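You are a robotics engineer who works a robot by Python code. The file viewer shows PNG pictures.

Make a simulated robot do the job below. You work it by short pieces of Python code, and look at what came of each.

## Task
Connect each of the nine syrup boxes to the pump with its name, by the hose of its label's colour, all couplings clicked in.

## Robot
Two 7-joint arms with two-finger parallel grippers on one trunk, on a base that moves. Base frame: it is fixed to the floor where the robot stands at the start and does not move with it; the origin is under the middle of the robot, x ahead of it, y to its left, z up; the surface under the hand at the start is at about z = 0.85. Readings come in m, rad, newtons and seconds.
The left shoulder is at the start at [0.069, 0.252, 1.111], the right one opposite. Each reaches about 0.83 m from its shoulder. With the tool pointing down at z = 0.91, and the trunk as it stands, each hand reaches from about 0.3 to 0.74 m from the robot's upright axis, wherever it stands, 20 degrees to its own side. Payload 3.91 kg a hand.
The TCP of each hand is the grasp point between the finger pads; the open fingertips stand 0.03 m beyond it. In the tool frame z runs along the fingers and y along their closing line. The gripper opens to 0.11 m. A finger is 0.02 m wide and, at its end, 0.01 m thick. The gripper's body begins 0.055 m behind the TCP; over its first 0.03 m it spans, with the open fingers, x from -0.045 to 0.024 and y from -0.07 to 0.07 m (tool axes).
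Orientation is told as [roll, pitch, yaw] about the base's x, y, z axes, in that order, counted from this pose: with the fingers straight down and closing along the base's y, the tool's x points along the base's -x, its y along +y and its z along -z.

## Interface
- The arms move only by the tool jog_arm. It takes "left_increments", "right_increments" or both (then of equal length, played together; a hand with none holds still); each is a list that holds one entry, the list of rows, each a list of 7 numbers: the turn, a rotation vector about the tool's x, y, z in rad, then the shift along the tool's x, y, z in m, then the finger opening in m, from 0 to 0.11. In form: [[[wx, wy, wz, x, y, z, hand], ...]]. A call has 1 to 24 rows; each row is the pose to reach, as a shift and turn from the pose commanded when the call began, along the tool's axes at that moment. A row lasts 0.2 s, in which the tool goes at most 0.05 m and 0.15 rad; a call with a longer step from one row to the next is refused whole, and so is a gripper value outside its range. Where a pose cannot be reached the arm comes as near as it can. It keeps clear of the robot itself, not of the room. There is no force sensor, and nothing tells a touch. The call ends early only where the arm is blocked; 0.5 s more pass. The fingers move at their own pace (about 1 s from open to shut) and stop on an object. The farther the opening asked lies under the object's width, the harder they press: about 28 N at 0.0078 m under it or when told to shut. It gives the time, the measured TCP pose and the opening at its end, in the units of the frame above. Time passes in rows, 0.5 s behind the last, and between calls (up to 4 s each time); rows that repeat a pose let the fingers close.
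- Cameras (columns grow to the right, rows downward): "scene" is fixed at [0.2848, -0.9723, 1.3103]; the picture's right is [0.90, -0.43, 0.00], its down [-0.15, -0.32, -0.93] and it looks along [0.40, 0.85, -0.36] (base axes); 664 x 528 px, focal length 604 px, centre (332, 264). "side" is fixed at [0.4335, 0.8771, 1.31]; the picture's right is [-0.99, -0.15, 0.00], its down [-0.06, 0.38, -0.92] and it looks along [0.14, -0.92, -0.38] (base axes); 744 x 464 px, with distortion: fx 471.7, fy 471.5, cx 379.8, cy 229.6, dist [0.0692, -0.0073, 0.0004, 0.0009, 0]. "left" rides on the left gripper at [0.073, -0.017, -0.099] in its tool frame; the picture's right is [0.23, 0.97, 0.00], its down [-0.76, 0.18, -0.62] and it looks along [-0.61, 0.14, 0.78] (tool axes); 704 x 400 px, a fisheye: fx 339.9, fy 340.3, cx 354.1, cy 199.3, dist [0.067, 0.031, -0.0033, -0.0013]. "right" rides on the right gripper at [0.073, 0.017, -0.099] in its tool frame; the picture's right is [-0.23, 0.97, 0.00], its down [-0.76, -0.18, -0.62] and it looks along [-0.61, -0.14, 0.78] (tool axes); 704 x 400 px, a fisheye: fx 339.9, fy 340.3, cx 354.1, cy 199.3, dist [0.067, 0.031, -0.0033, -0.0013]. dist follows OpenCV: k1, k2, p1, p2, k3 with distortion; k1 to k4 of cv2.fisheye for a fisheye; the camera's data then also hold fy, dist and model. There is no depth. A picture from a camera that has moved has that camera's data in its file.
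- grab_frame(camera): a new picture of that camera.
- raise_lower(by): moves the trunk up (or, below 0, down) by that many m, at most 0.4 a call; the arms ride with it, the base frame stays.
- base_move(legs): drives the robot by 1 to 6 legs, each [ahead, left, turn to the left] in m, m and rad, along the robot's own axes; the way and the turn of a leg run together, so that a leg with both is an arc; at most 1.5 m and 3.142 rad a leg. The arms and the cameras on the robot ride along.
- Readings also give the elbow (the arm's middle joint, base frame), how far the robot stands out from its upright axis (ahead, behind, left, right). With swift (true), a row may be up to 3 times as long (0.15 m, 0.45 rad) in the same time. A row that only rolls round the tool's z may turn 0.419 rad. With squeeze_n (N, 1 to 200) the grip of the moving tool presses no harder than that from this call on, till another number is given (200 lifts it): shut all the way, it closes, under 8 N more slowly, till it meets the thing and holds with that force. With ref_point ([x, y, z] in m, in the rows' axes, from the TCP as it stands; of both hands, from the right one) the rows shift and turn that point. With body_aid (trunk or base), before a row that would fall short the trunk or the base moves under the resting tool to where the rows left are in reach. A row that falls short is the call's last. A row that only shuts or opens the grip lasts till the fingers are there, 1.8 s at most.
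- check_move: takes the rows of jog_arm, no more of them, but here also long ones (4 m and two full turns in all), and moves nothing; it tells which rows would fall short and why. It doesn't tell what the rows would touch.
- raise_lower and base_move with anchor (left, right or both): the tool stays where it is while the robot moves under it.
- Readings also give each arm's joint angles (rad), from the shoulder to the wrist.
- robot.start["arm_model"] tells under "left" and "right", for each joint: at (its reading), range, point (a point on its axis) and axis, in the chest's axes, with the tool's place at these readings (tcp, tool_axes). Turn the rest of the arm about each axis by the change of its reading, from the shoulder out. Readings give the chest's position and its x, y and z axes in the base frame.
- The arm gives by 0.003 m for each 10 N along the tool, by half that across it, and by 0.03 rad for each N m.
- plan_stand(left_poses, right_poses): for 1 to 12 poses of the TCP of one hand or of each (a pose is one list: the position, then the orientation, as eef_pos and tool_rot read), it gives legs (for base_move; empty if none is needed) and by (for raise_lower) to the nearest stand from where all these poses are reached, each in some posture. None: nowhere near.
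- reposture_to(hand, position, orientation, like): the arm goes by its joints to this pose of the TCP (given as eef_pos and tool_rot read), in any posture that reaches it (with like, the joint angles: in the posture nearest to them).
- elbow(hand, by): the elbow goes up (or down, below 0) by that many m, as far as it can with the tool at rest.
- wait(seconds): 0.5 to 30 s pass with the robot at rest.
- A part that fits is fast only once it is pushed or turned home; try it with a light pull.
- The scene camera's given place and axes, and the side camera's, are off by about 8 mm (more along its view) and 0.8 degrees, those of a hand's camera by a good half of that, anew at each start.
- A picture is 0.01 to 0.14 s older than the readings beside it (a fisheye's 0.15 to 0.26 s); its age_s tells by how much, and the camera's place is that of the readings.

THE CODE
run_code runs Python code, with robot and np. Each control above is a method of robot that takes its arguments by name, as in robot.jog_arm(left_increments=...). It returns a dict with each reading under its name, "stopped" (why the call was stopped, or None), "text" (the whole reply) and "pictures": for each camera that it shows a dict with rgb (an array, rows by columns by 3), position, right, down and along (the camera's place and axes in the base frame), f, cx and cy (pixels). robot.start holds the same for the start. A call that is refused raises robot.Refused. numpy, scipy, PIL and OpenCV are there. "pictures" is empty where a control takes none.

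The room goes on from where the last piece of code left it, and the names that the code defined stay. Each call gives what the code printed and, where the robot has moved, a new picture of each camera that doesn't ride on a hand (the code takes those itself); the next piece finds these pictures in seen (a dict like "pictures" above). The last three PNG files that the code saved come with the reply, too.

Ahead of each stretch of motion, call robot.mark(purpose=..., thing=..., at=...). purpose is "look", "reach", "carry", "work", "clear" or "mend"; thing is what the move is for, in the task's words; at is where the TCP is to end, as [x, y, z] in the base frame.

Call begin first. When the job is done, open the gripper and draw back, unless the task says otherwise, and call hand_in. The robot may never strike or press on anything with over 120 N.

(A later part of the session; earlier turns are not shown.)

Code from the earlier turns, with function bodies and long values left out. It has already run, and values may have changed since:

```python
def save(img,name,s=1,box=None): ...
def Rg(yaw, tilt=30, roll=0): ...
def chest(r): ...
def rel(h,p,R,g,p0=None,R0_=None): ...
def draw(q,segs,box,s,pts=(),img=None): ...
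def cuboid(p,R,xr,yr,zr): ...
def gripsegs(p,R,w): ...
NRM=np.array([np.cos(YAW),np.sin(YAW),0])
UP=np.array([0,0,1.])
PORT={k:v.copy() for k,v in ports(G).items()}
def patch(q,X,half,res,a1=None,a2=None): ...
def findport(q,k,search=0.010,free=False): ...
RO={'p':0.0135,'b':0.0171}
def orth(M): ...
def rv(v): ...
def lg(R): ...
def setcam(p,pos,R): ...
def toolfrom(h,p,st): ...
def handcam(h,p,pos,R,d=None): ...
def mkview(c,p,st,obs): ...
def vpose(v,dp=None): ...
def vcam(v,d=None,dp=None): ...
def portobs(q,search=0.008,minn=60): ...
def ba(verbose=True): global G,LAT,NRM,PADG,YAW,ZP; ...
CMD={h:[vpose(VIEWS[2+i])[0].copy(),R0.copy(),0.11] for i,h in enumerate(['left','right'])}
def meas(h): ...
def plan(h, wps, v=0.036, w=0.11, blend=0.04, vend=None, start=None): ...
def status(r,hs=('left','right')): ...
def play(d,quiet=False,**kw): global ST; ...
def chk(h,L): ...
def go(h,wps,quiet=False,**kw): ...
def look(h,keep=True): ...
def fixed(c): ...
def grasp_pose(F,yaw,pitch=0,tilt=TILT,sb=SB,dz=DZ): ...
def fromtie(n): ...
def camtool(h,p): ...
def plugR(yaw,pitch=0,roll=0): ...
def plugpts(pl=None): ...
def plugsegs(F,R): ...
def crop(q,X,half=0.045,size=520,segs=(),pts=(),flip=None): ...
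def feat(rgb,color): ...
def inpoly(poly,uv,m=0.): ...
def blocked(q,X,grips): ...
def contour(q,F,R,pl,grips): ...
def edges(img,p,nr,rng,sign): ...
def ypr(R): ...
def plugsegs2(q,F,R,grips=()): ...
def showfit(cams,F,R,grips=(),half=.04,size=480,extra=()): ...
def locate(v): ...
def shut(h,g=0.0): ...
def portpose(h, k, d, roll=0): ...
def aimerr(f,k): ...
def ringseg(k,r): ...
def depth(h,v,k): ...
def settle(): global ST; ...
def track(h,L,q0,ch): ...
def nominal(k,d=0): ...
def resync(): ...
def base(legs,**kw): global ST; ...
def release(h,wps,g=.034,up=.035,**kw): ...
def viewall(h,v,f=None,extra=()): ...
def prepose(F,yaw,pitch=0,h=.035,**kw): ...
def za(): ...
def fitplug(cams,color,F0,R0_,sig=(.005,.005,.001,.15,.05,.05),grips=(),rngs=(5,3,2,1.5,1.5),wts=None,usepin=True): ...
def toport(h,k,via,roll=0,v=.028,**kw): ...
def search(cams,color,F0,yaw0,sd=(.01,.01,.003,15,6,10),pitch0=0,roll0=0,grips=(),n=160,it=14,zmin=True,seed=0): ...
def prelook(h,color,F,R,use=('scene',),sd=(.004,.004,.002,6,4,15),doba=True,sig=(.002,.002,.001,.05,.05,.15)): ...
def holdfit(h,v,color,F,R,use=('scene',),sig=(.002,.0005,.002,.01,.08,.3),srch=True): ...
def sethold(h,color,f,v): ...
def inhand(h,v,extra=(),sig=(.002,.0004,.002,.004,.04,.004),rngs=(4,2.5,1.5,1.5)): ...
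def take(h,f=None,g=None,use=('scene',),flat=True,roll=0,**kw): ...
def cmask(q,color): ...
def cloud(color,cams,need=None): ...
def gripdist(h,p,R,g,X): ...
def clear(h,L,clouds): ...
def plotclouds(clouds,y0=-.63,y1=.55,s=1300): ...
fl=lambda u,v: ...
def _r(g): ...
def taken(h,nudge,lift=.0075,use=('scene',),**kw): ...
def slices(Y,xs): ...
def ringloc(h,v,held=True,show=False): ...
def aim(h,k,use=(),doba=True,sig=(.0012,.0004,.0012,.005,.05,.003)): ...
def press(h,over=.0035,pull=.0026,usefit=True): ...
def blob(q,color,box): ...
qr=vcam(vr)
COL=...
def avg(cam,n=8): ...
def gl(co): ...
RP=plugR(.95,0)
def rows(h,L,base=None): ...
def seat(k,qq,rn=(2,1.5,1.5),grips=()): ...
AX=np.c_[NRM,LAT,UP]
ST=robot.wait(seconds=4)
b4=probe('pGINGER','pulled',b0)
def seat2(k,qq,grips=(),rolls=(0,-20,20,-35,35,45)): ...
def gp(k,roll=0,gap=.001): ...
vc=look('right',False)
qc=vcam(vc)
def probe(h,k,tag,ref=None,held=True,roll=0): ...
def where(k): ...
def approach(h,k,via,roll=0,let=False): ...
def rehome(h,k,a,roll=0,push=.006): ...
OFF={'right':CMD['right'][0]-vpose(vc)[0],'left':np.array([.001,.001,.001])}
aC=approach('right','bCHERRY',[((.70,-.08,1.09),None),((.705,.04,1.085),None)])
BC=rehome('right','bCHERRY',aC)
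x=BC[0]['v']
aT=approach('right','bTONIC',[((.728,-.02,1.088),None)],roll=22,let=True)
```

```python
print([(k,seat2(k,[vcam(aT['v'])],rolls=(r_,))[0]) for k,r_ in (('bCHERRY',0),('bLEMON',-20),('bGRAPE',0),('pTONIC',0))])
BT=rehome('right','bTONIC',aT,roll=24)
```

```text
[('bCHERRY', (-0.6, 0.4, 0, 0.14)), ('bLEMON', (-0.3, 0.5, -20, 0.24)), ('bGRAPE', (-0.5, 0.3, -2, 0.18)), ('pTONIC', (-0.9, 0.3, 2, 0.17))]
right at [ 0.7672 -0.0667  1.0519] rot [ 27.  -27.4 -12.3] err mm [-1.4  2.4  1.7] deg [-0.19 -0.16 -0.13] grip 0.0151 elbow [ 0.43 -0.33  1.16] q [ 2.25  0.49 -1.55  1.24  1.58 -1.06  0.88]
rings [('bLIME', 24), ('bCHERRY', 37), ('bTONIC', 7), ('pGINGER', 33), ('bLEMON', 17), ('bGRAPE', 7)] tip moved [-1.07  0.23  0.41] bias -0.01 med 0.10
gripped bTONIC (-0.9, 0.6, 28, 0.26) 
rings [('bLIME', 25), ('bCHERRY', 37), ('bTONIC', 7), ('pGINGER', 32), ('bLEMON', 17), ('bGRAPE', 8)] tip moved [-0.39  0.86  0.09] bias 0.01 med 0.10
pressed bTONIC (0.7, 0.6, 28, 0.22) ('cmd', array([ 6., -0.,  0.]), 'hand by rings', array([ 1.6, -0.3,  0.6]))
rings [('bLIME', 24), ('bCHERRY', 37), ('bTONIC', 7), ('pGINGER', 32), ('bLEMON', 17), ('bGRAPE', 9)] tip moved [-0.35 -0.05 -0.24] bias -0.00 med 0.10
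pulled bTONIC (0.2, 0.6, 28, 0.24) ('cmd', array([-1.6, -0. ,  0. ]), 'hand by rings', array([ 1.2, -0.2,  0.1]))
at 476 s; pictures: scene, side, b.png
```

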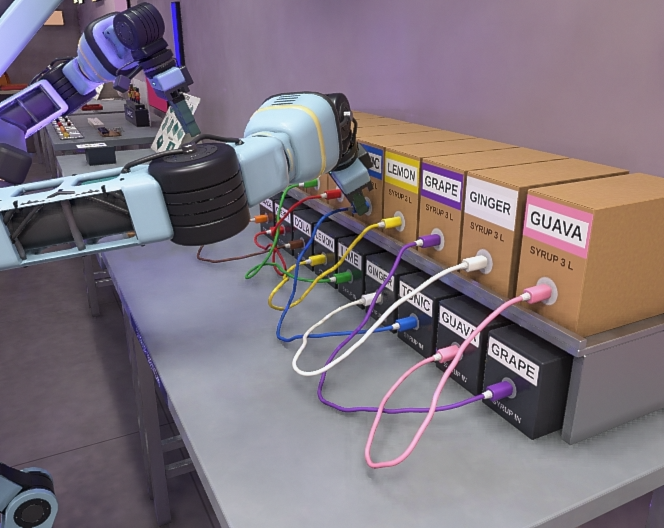

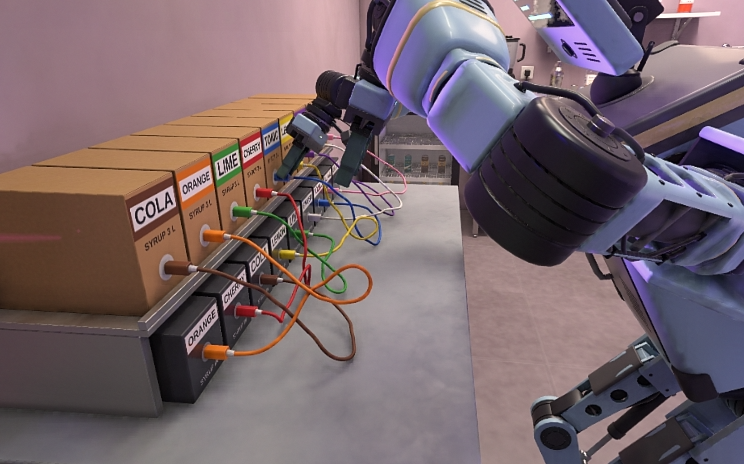

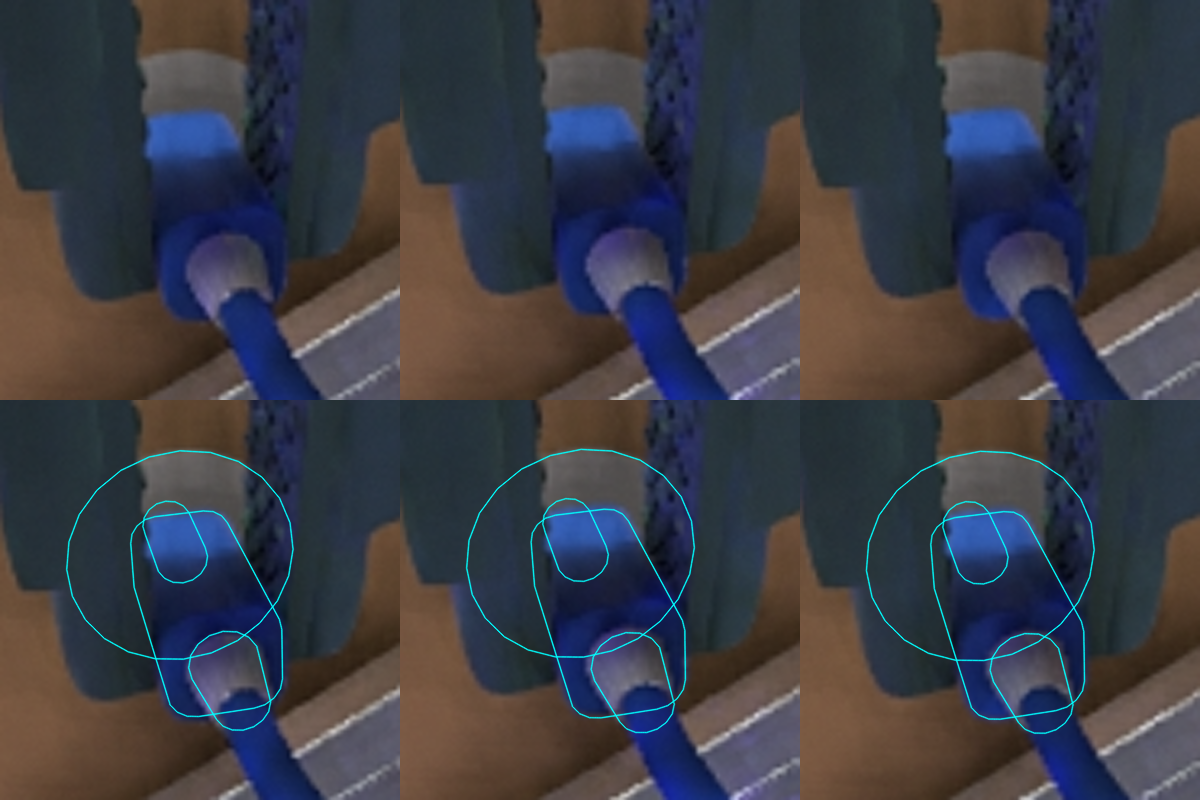

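```python
robot.mark(purpose='mend',thing=where('bGINGER')+', which stands proud: grip it to press it home',at=gp('bGINGER')[0].tolist())
p_,R_,_=CMD['right']
Lr=[(p_,R_,.028)]+plan('right',[(p_-NRM*.02-R_[:,2]*.026,R_,.028),(np.array([.715,-.13,1.088]),None,.028),(np.array([.705,-.205,1.075]),Rg(.95),.028)],start=(p_,R_,.028),v=.03,blend=.03)
print(chk('right',Lr)); play({'right':Lr}); settle()
vd=look('right',False); locate(vd); ringloc('right',vd,held=False); qe=vcam(vd)
gr=[(*vpose(vd),ST['right_grip_width'])]
for k,r_ in (('bCHERRY',0),('bTONIC',27),('bGINGER',0),('bGUAVA',0),('pGINGER',0),('pTONIC',0),('pGUAVA',-40),('pGRAPE',0)):
    print(k,'before',seat2(k,[vcam(vc)],grips=[(*vpose(vc),.0277)],rolls=(r_,))[0],'now',seat2(k,[qe],grips=gr,rolls=(r_,))[0])
save(np.concatenate([showfit([q_],PORT[k],RP@rv([np.radians(r_),0,0]),size=360,half=.028,extra=[ringseg(k,RO[k[0]])]) for q_,k,r_ in ((qc,'bTONIC',27),(qe,'bTONIC',27),(qe,'pTONIC',0),(vcam(b4['v']),'pTONIC',0),(vcam(aT['v']),'pTONIC',0))],1),'b.png')
```

```text
every row is in reach
right at [ 0.7034 -0.2028  1.0767] rot [ -0.1 -30.4   1.3] err mm [-1.6  2.2  1.7] deg [-0.09 -0.37  0.25] grip 0.0278 elbow [ 0.38 -0.41  1.19] q [ 2.44  0.76 -1.68  1.56  1.45 -1.34  0.8 ]
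rings [('bTONIC', 37), ('pGINGER', 24), ('bLEMON', 15), ('pTONIC', 33), ('bGRAPE', 7), ('bGINGER', 35)] tip moved [-0.34 -0.37 -0.9 ] bias 0.04 med 0.10
bCHERRY before (-1.3, 0.6, -1, 0.12) now (-0.5, 0.6, -1, 0.12)
bTONIC before (-0.9, 0.5, 28, 0.12) now (0.1, 0.5, 27, 0.11)
bGINGER before (-1.2, 0.5, -3, 0.2) now (-1.3, 0.5, -2, 0.2)
bGUAVA before (-0.5, 0.5, 2, 0.21) now (-0.6, 0.5, 3, 0.26)
pGINGER before (-0.4, 0.6, 0, 0.06) now (-0.3, 0.6, 0, 0.08)
pTONIC before (-0.4, 0.4, 3, 0.17) now (-0.3, 0.4, 3, 0.18)
pGUAVA before (-0.6, 0.4, -65, 0.25) now (-0.7, 0.4, -64, 0.24)
pGRAPE before (-0.7, 0.4, -3, 0.21) now (-0.9, 0.4, -3, 0.23)
at 479 s; pictures: scene, side, b.png
```

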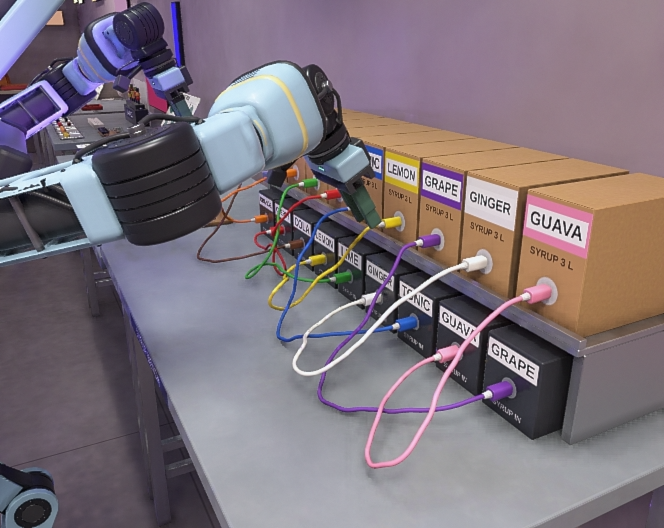

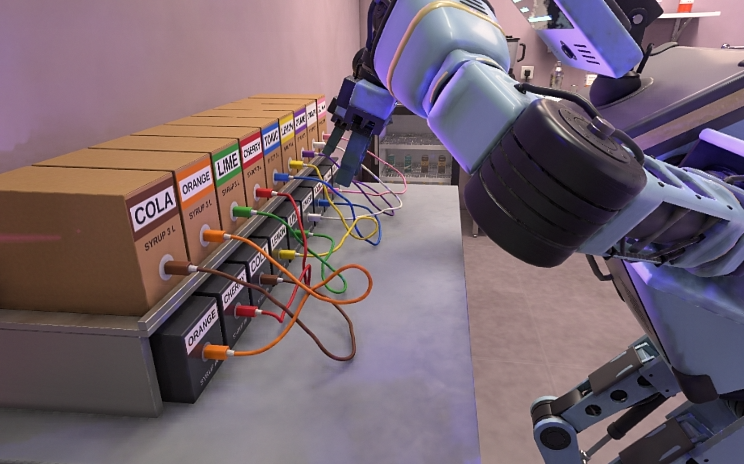

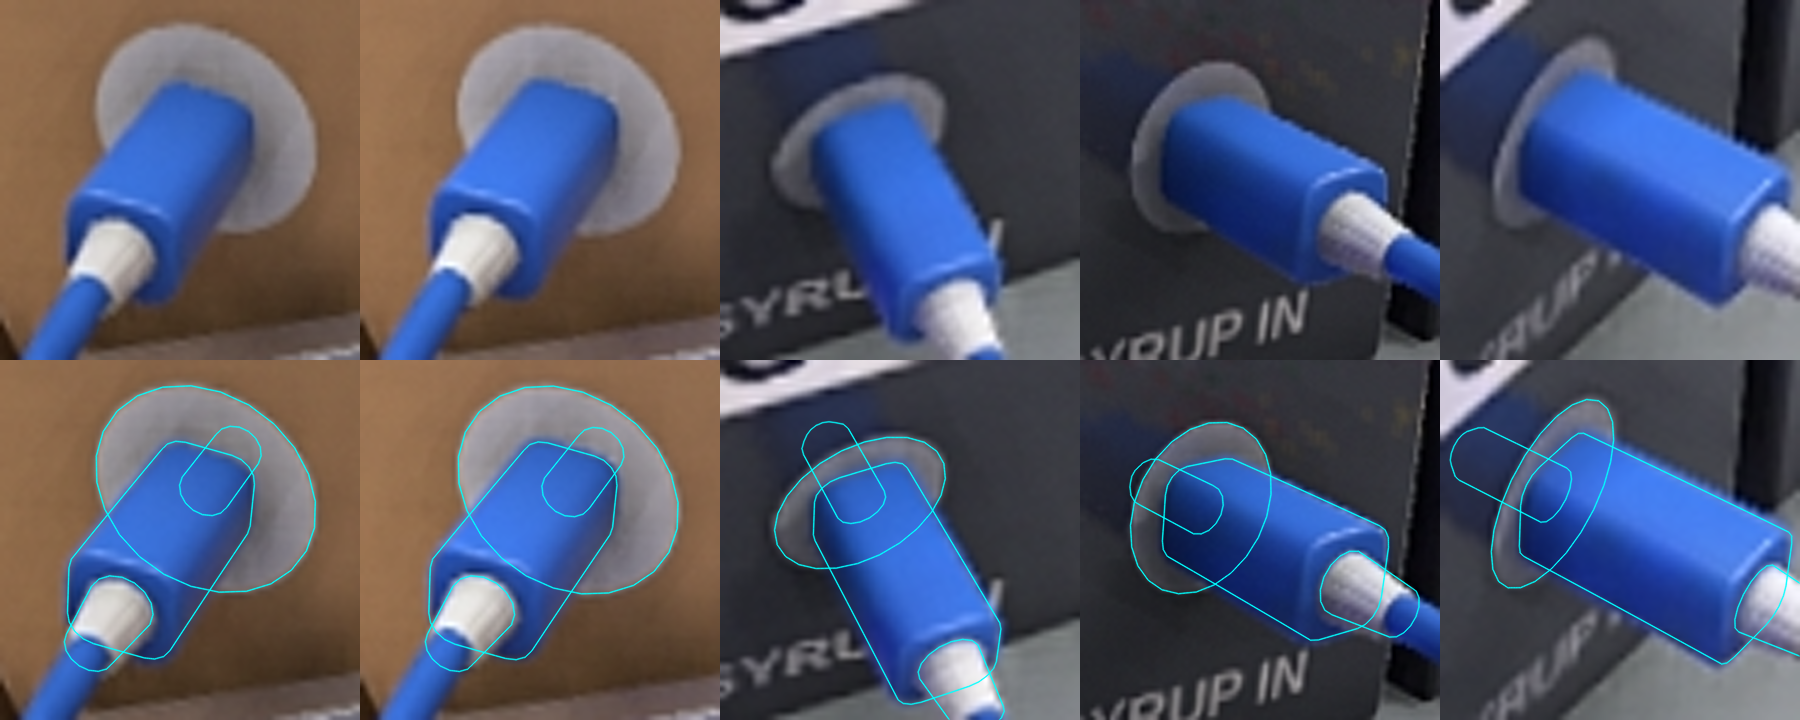

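```python
OFF['right']=CMD['right'][0]-vpose(vd)[0]
aG=approach('right','bGINGER',[((.715,-.35,1.088),None)])
print([(k,seat2(k,[vcam(aG['v'])],rolls=(r_,))[0]) for k,r_ in (('bLEMON',-20),('bGRAPE',0),('bGUAVA',0),('pGRAPE',0))])
e_=(vpose(aG['v'])[0]-CMD['right'][0]+OFF['right'])*1e3; print(e_.round(1))
if np.abs(e_).max()<3: BG=rehome('right','bGINGER',aG)
print([(k,seat2(k,[vcam(BG[0]['v'])],rolls=(r_,))[0]) for k,r_ in (('bLEMON',-20),('bGRAPE',0),('bGUAVA',0),('pGRAPE',0))])
save(np.concatenate([showfit([vcam(BG[0]['v'])],PORT[k],RP,size=450,half=.028,extra=[ringseg(k,RO[k[0]])]) for k in ('bGRAPE','bGUAVA','pGRAPE')],1),'c.png')
```

```text
right at [ 0.7507 -0.3777  1.073 ] rot [  0.2 -30.2   1.1] err mm [-0.6  0.1  4.5] deg [ 0.2  -0.19  0.25] grip 0.0278 elbow [ 0.36 -0.43  1.17] q [ 2.35  0.87 -1.63  1.13  1.54 -1.27  0.26]
rings [('bLEMON', 26), ('bGRAPE', 37), ('bGINGER', 25), ('pGRAPE', 25), ('bGUAVA', 37)] tip moved [ 0.39 -0.04  0.41] bias 0.03 med 0.10
before bGINGER (-1.8, 0.6, 1, 0.2) 
[('bLEMON', (-0.6, 0.5, -20, 0.17)), ('bGRAPE', (0.1, 0.5, -1, 0.15)), ('bGUAVA', (-0.7, 0.5, -1, 0.18)), ('pGRAPE', (-1.0, 0.4, 2, 0.11))]
[ 1.1 -0.7  2.1]
right at [ 0.7717 -0.3744  1.0544] rot [  0.1 -30.3   0.7] err mm [-0.4  2.4  3.9] deg [ 0.05 -0.31 -0.18] grip 0.0149 elbow [ 0.37 -0.41  1.16] q [ 2.31  0.81 -1.63  1.03  1.54 -1.23  0.22]
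rings [('bGRAPE', 37), ('bGINGER', 7), ('pGRAPE', 22), ('bGUAVA', 37)] tip moved [-0.   -1.29 -0.7 ] bias -0.04 med 0.08
gripped bGINGER (-1.6, 0.6, 2, 0.27) 
rings [('bGRAPE', 36), ('bGINGER', 7), ('pGRAPE', 22), ('bGUAVA', 37)] tip moved [ 0.73 -0.84  0.  ] bias 0.02 med 0.08
pressed bGINGER (0.0, 0.6, 2, 0.22) ('cmd', array([ 6., -0.,  0.]), 'hand by rings', array([ 1.7, -0.3,  0.4]))
rings [('bGRAPE', 37), ('bGINGER', 7), ('pGRAPE', 20), ('bGUAVA', 37)] tip moved [ 0.22 -0.95 -0.06] bias 0.01 med 0.07
pulled bGINGER (-0.7, 0.7, 1, 0.29) ('cmd', array([-1.6, -0. ,  0. ]), 'hand by rings', array([ 1.1, -0.1, -0.3]))
[('bLEMON', (-0.5, 3.0, -20, 9)), ('bGRAPE', (0.1, 0.4, 1, 0.19)), ('bGUAVA', (-0.7, 0.4, 1, 0.19)), ('pGRAPE', (-0.9, 0.5, 3, 0.19))]
at 487 s; pictures: scene, side, a.png, b.png, c.png
```

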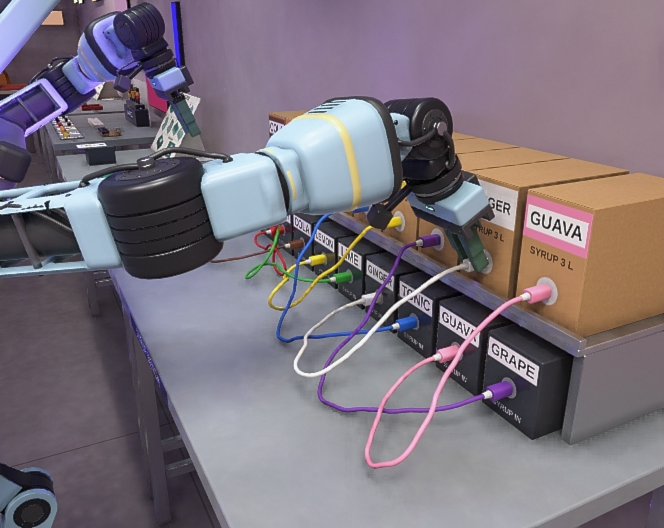

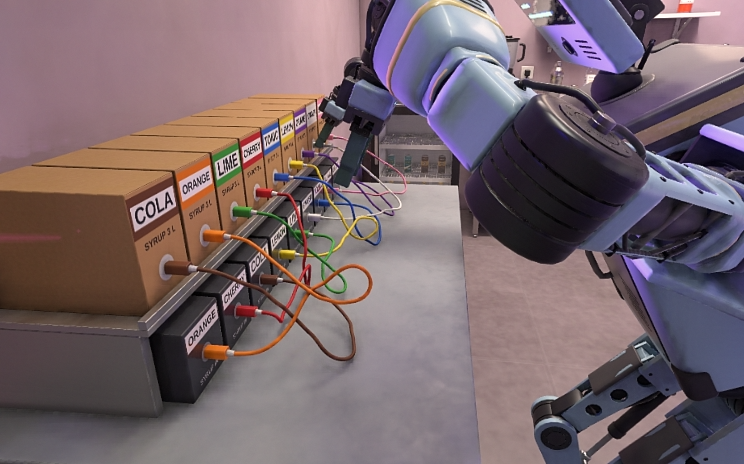

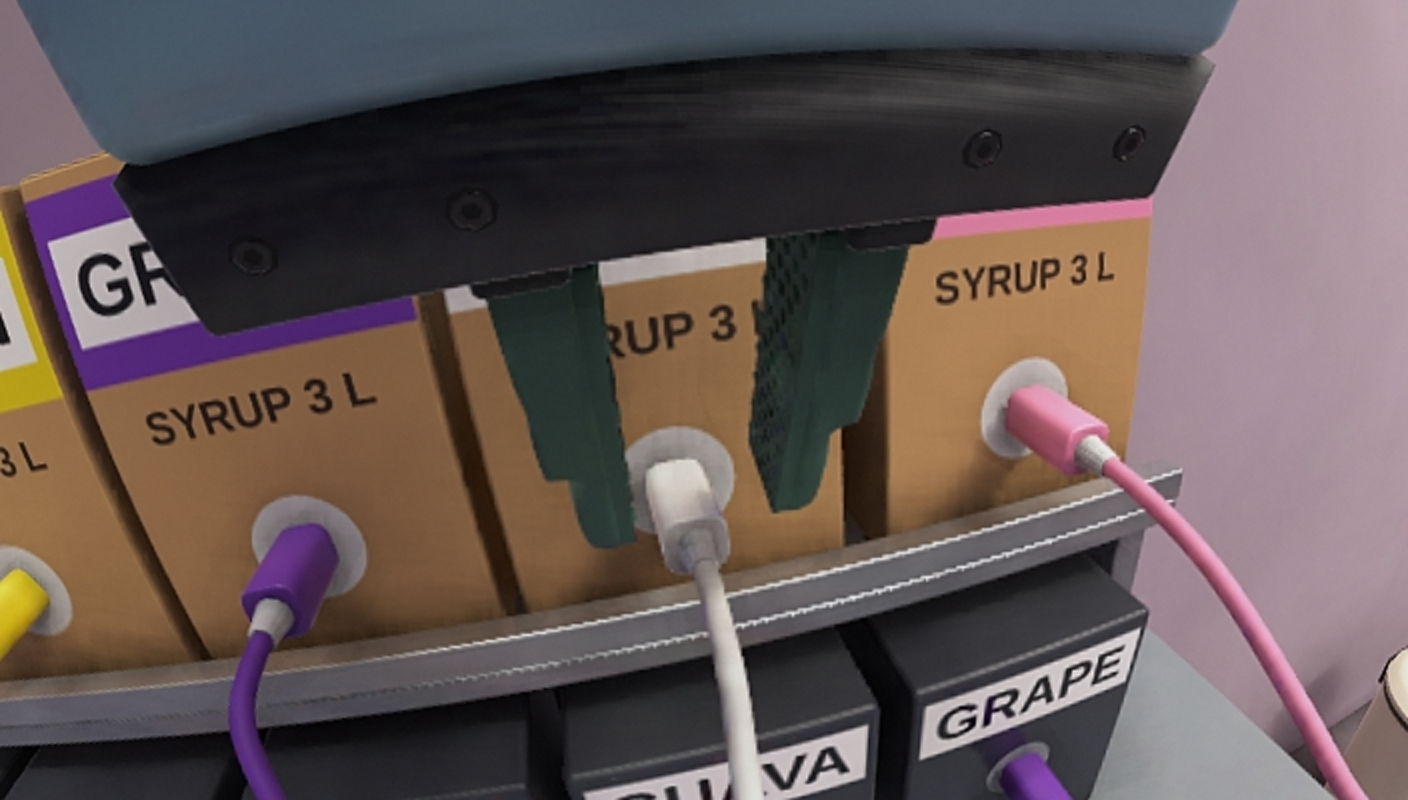

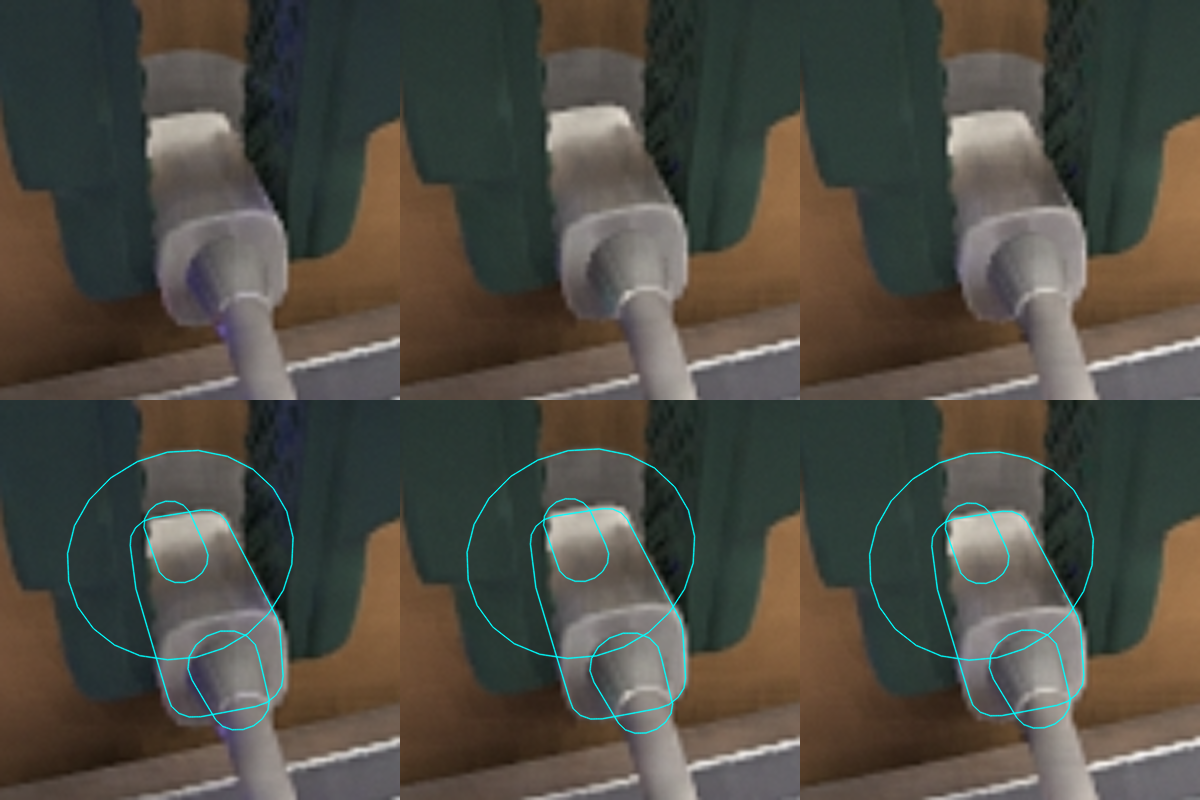

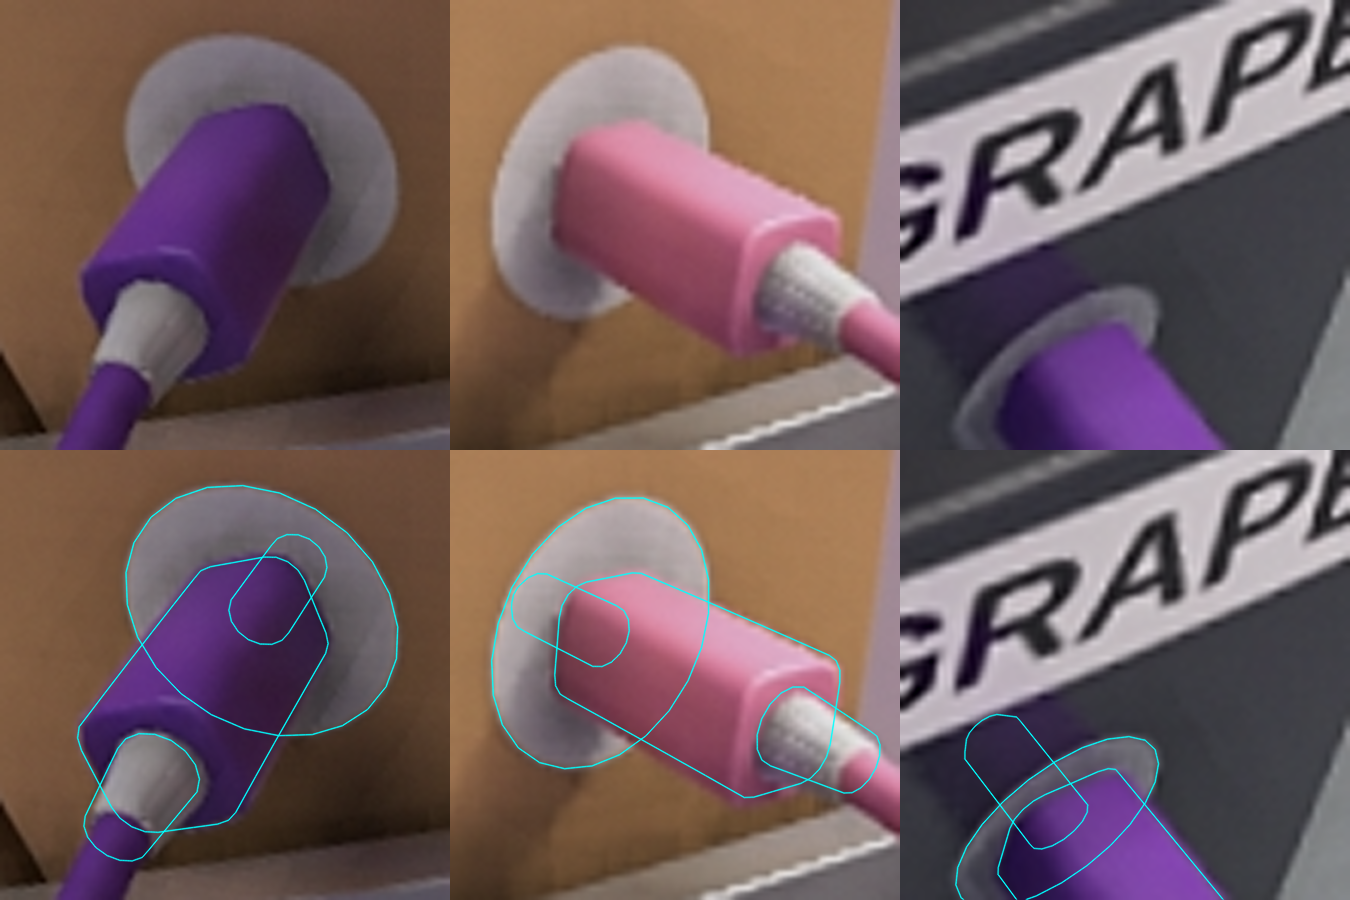

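```python
qs4=fixed('scene'); CL3={}
for c in ('pink','purple'):
    X=cloud(c,[qs4,qr]) if c=='purple' else cloud(c,[qs4,qr]); X=X[(X[:,0]<.76)&(X[:,1]<-.25)]; CL3[c]=X; print(c,len(X)); slices(X,np.arange(.755,.5,-.02))
print('with vd'); X=cloud('pink',[qs4,vcam(aG['v'])]); slices(X[X[:,0]<.76],np.arange(.755,.6,-.02))
pg_,R_=gp('pGRAPE'); print(pg_)
for roll in (0,-20,20):
    pg_,R_=gp('pGRAPE',roll); print(roll,chk('right',[(np.array([.68,-.45,1.08]),R_,.028),(pg_+[-.05,0,.04],R_,.028),(pg_+NRM*.008,R_,.028)])[:200])
    clear('right',[(pg_,R_,.028)],CL3)
```

```text
pink 429
0.755 [[-0.49, 1.03], [-0.38, 0.897]]
0.735 [[-0.492, 1.024], [-0.377, 0.905], [-0.397, 0.877]]
0.715 [[-0.493, 1.012], [-0.38, 0.898], [-0.409, 0.865]]
0.695 [[-0.496, 1.001], [-0.382, 0.897], [-0.424, 0.854]]
0.675 [[-0.389, 0.894], [-0.5, 0.988]]
0.655 [[-0.399, 0.887], [-0.498, 0.981]]
0.635 [[-0.407, 0.881], [-0.491, 0.978], [-0.517, 0.955]]
0.615 [[-0.425, 0.88], [-0.488, 0.971], [-0.532, 0.94]]
0.595 [[-0.446, 0.879], [-0.494, 0.962], [-0.539, 0.923]]
0.575 [[-0.487, 0.854], [-0.466, 0.872], [-0.545, 0.907], [-0.499, 0.949]]
0.555 [[-0.504, 0.89]]
purple 279
0.755 [[-0.483, 0.9], [-0.27, 1.03]]
0.735 [[-0.482, 0.908]]
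0.715 [[-0.482, 0.899], [-0.284, 1.001]]
0.695 [[-0.478, 0.894], [-0.286, 0.976]]
0.675 [[-0.471, 0.89], [-0.293, 0.953]]
0.655 [[-0.456, 0.884], [-0.355, 1.011], [-0.298, 0.93]]
0.635 [[-0.441, 0.879], [-0.293, 0.908], [-0.368, 0.998]]
0.615 [[-0.414, 0.872], [-0.376, 0.978]]
0.595 [[-0.39, 0.864], [-0.368, 0.952]]
0.575 [[-0.352, 0.918]]
with vd
0.755 [[-0.49, 1.03]]
0.735 [[-0.493, 1.023]]
0.715 [[-0.494, 1.014]]
0.695 [[-0.497, 1.001]]
0.675 [[-0.5, 0.988]]
[ 0.7387 -0.4829  0.9243]
0 every row is in reach
pink {'finger': (29, 0), 'body': (0, 0), 'wrist': (0, 0), 'cam': (4, 0)} of 1
purple {'finger': (1, 0), 'body': (62, 0), 'wrist': (85, 0), 'cam': (69, 0)} of 1
-20 every row is in reach
pink {'finger': (27, 0), 'body': (0, 0), 'wrist': (17, 0), 'cam': (28, 0)} of 1
purple {'finger': (3, 0), 'body': (45, 0), 'wrist': (37, 0), 'cam': (43, 0)} of 1
20 every row is in reach
pink {'finger': (28, 0), 'body': (0, 0), 'wrist': (0, 0), 'cam': (0, 0)} of 1
purple {'finger': (2, 0), 'body': (63, 0), 'wrist': (89, 0), 'cam': (91, 0)} of 1
at 487 s; pictures: scene, side
```

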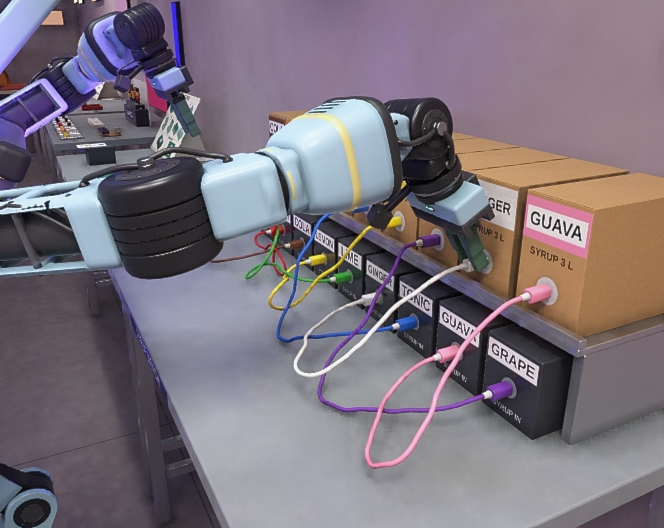

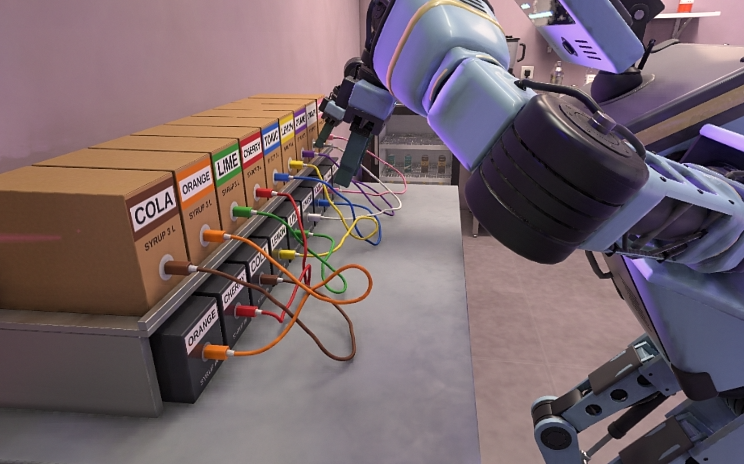

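```python
aP=approach('right','pGRAPE',[((.70,-.425,1.085),None),((.668,-.452,1.01),None),((.68,-.468,.955),None)],let=True)
print([(k,seat2(k,[vcam(aP['v'])],rolls=(r_,))[0]) for k,r_ in (('pTONIC',0),('pGUAVA',-60))])
print('act-cmd',((vpose(aP['v'])[0]-CMD['right'][0])*1e3).round(1))
```

```text
right at [ 0.7161 -0.4838  0.9408] rot [ -0.4 -30.2   1. ] err mm [-0.9  0.1  4.5] deg [-0.34 -0.2  -0.18] grip 0.0278 elbow [ 0.31 -0.47  1.12] q [ 2.12  1.08 -1.66  1.14  1.57 -1.01  0.06]
rings [('pTONIC', 22), ('pGUAVA', 33), ('pGRAPE', 24)] tip moved [ 0.74 -0.79  0.03] bias -0.02 med 0.13
before pGRAPE (-0.7, 0.6, 3, 0.19) 
[('pTONIC', (-0.2, 0.5, 0, 0.12)), ('pGUAVA', (-0.1, 0.5, -68, 0.19))]
act-cmd [ 0.2 -1.2  3.5]
at 492 s; pictures: scene, side, a.png
```

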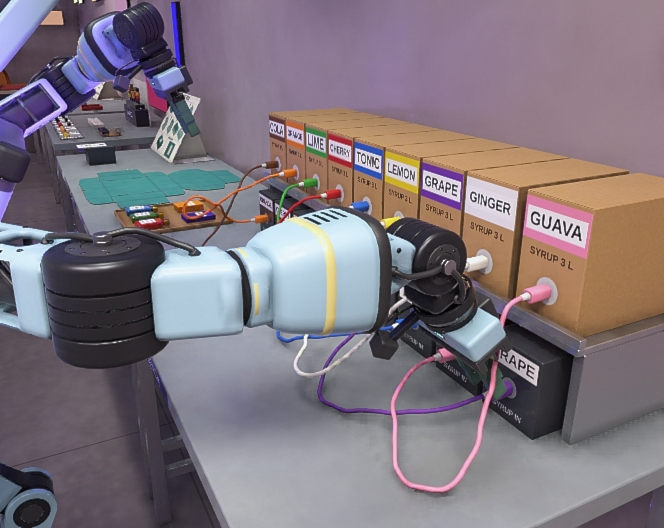

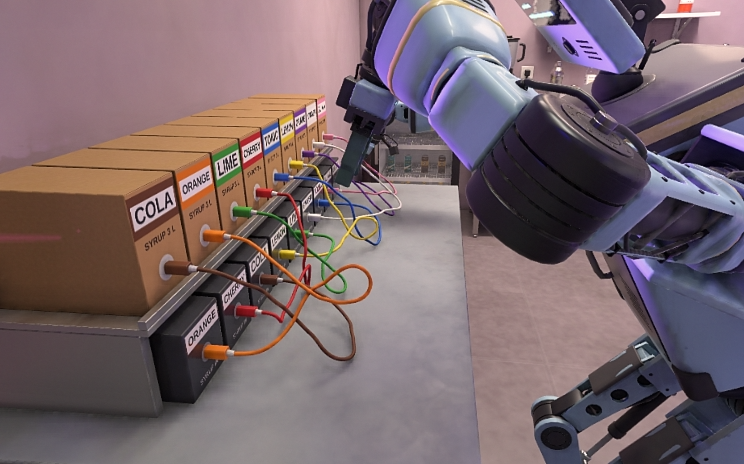

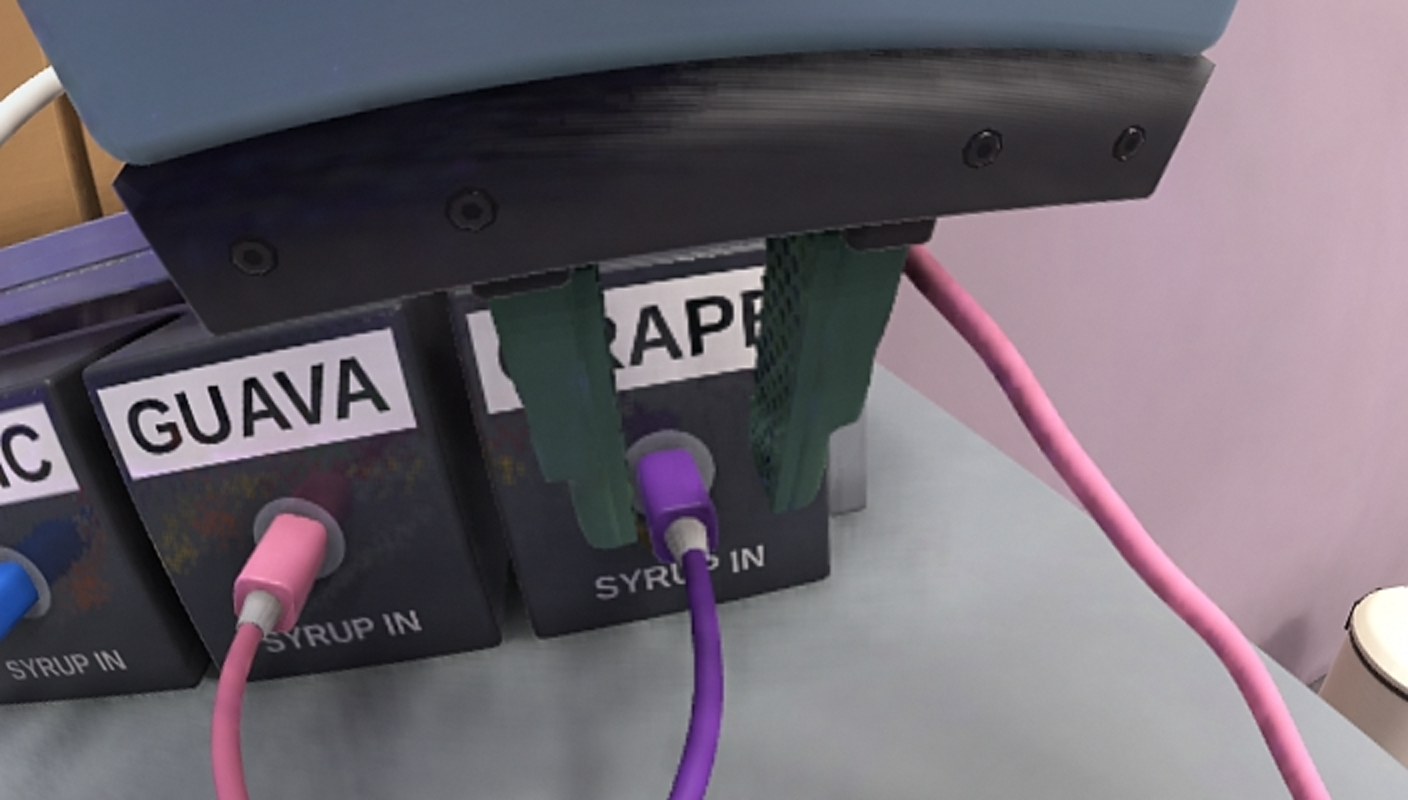

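```python
BP=rehome('right','pGRAPE',aP)
print([(k,seat2(k,[vcam(BP[0]['v'])],rolls=(r_,))[0]) for k,r_ in (('pGUAVA',-65),)])
save(showfit([vcam(BP[0]['v'])],PORT['pGUAVA'],RP@rv([np.radians(-66),0,0]),size=450,half=.028,extra=[ringseg('pGUAVA',RO['p'])]),'c.png')
```

```text
right at [ 0.7387 -0.4806  0.9242] rot [  0.  -30.5   0.6] err mm [0.2 1.1 3.5] deg [ 0.01 -0.48 -0.38] grip 0.0149 elbow [ 0.34 -0.45  1.11] q [ 2.13  1.   -1.72  1.02  1.64 -0.96  0.01]
rings [('pGUAVA', 34), ('pGRAPE', 8)] tip moved [ 0.12 -1.61  0.13] bias -0.15 med 0.10
gripped pGRAPE (-1.0, 0.6, 1, 0.21) 
rings [('pGUAVA', 34), ('pGRAPE', 8)] tip moved [ 0.64 -1.16 -0.91] bias -0.16 med 0.15
pressed pGRAPE (-0.1, 0.6, 1, 0.19) ('cmd', array([ 6., -0.,  0.]), 'hand by rings', array([ 0.6, -0.3,  0.6]))
rings [('pGUAVA', 33), ('pGRAPE', 8)] tip moved [ 0.05 -0.94 -0.14] bias -0.02 med 0.09
pulled pGRAPE (-0.5, 0.7, 1, 0.25) ('cmd', array([-1.6, -0. ,  0. ]), 'hand by rings', array([ 0.6,  0.2, -0.3]))
[('pGUAVA', (-0.1, 0.5, -68, 0.22))]
at 497 s; pictures: scene, side, b.png, c.png
```

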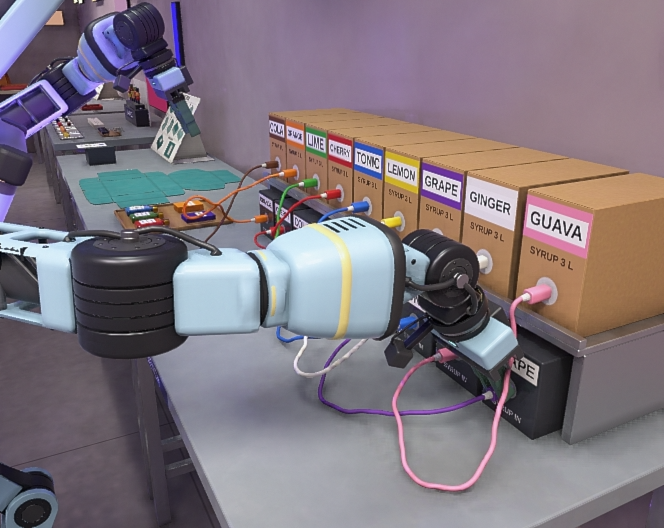

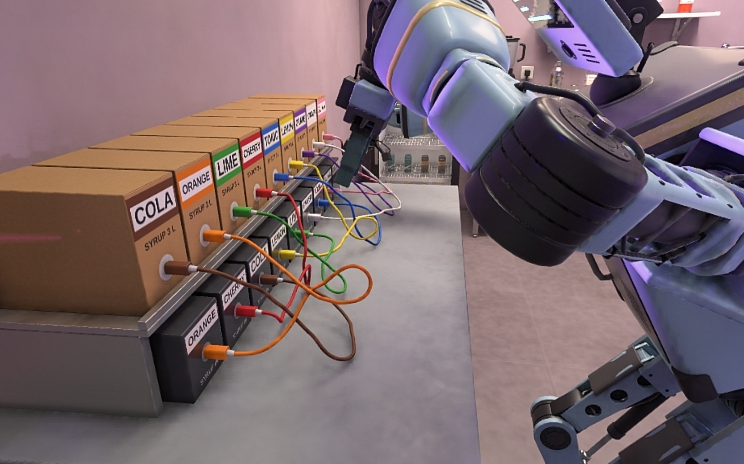

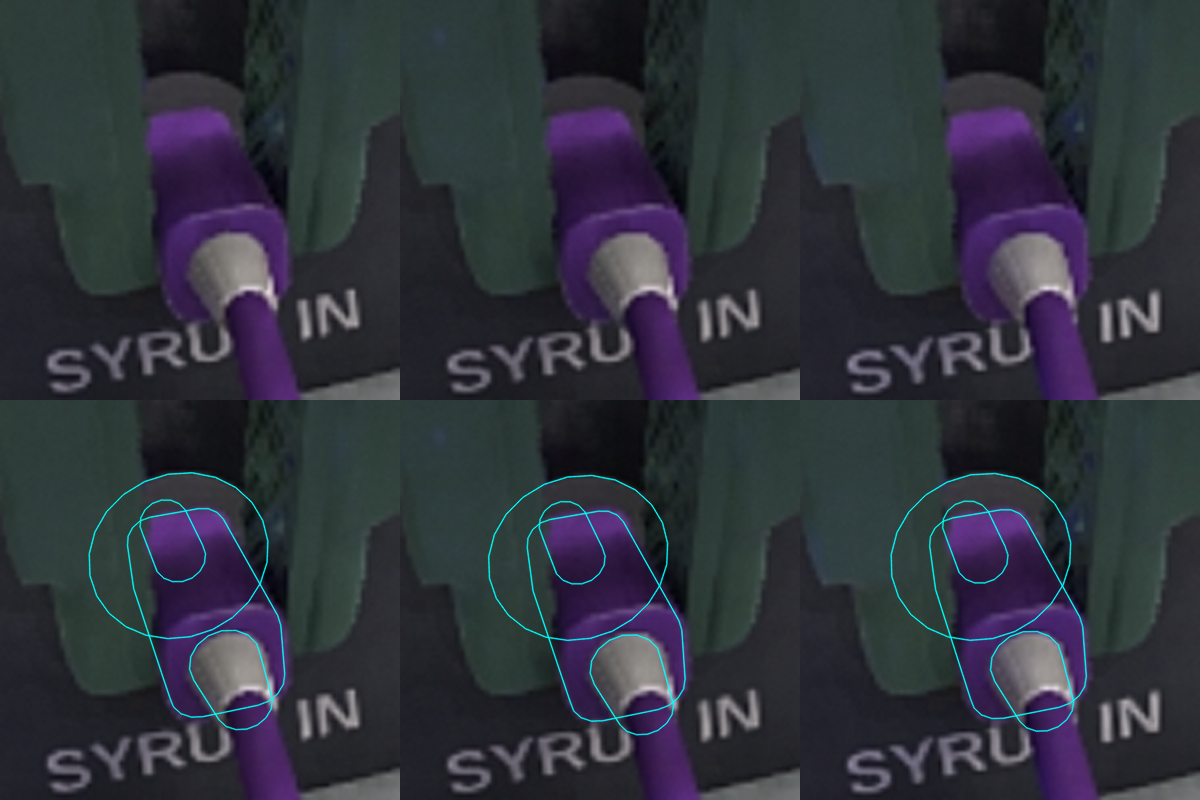

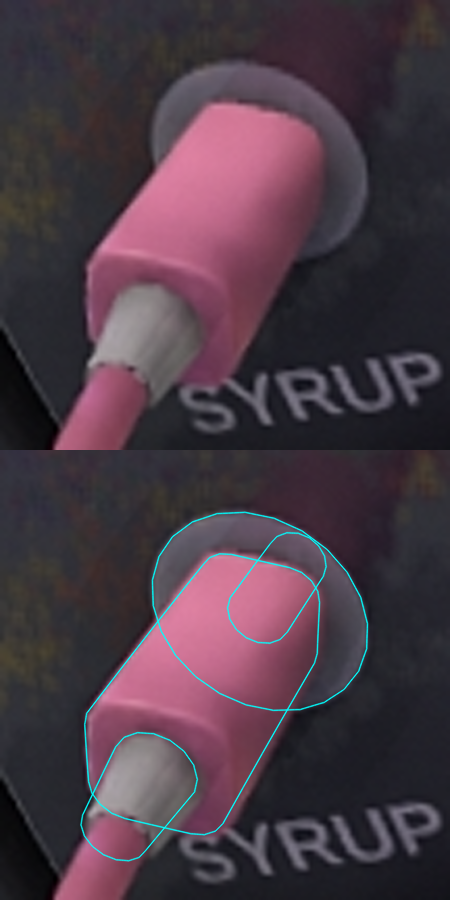

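```python
tgt=np.array([.57,-.36,1.16])
robot.mark(purpose='clear',thing='let go of the purple coupling at the GRAPE pump',at=tgt.tolist())
p_,R_,_=CMD['right']
Lr=[(p_,R_,.028)]+plan('right',[(p_-NRM*.025+UP*.02,R_,.028),(np.array([.675,-.465,.965]),R_,.028),(np.array([.655,-.445,1.03]),R_,.03),(tgt,Rg(0,22),.045)],start=(p_,R_,.028),v=.03,blend=.03)
print(chk('right',Lr)); play({'right':Lr})
robot.mark(purpose='mend',thing=where('bCOLA')+', which stands proud: grip it to press it home',at=gp('bCOLA')[0].tolist())
go('left',[(np.array([.672,.325,1.08]),Rg(.95),.028)],v=.03); settle()
ve=look('left',False); locate(ve); ringloc('left',ve,held=False); qe=vcam(ve)
gr=[(*vpose(ve),ST['left_grip_width'])]
kk=('pORANGE','pCHERRY','pCOLA','bORANGE','bLIME')
for k in kk+('bCOLA','pLEMON','bCHERRY'): print(k,seat2(k,[qe],grips=gr,rolls=(0,))[0])
save(qe['rgb'][::-1,::-1],'a.png',2)
save(np.concatenate([showfit([qe],PORT[k],RP,size=360,half=.028,extra=[ringseg(k,RO[k[0]])]) for k in kk],1),'b.png')
```

```text
every row is in reach
right at [ 0.5693 -0.3596  1.1607] rot [  0.1 -22.3   0. ] err mm [-0.7  0.4  0.7] deg [ 0.05 -0.35  0.02] grip 0.0449 elbow [ 0.26 -0.49  1.19] q [ 2.61  1.18 -1.53  1.72  1.65 -1.73  0.55]
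left at [0.6705 0.3233 1.0771] rot [ -0.4 -30.3   0.9] err mm [-1.5 -1.7 -2.9] deg [-0.34 -0.26 -0.29] grip 0.0277 elbow [0.36 0.53 1.16] q [ 2.3   0.83 -1.46  1.69  1.35 -1.48  0.87]
rings [('bCOLA', 21), ('bORANGE', 36)] tip moved [-0.05  0.5   0.58] bias 0.10 med 0.09
pORANGE (-0.3, 0.4, -4, 0.31)
pCHERRY (-1.5, 0.6, 20, 0.28)
pCOLA (-0.4, 0.6, 2, 0.14)
bORANGE (-0.0, 0.9, 1, 0.17)
bLIME (-0.7, 0.6, 0, 0.16)
bCOLA (-1.7, 1.7, -2, 0.1)
pLEMON (-0.8, 1.0, -2, 0.14)
bCHERRY (-0.4, 0.6, 0, 0.14)
at 502 s; pictures: scene, side, a.png, b.png
```

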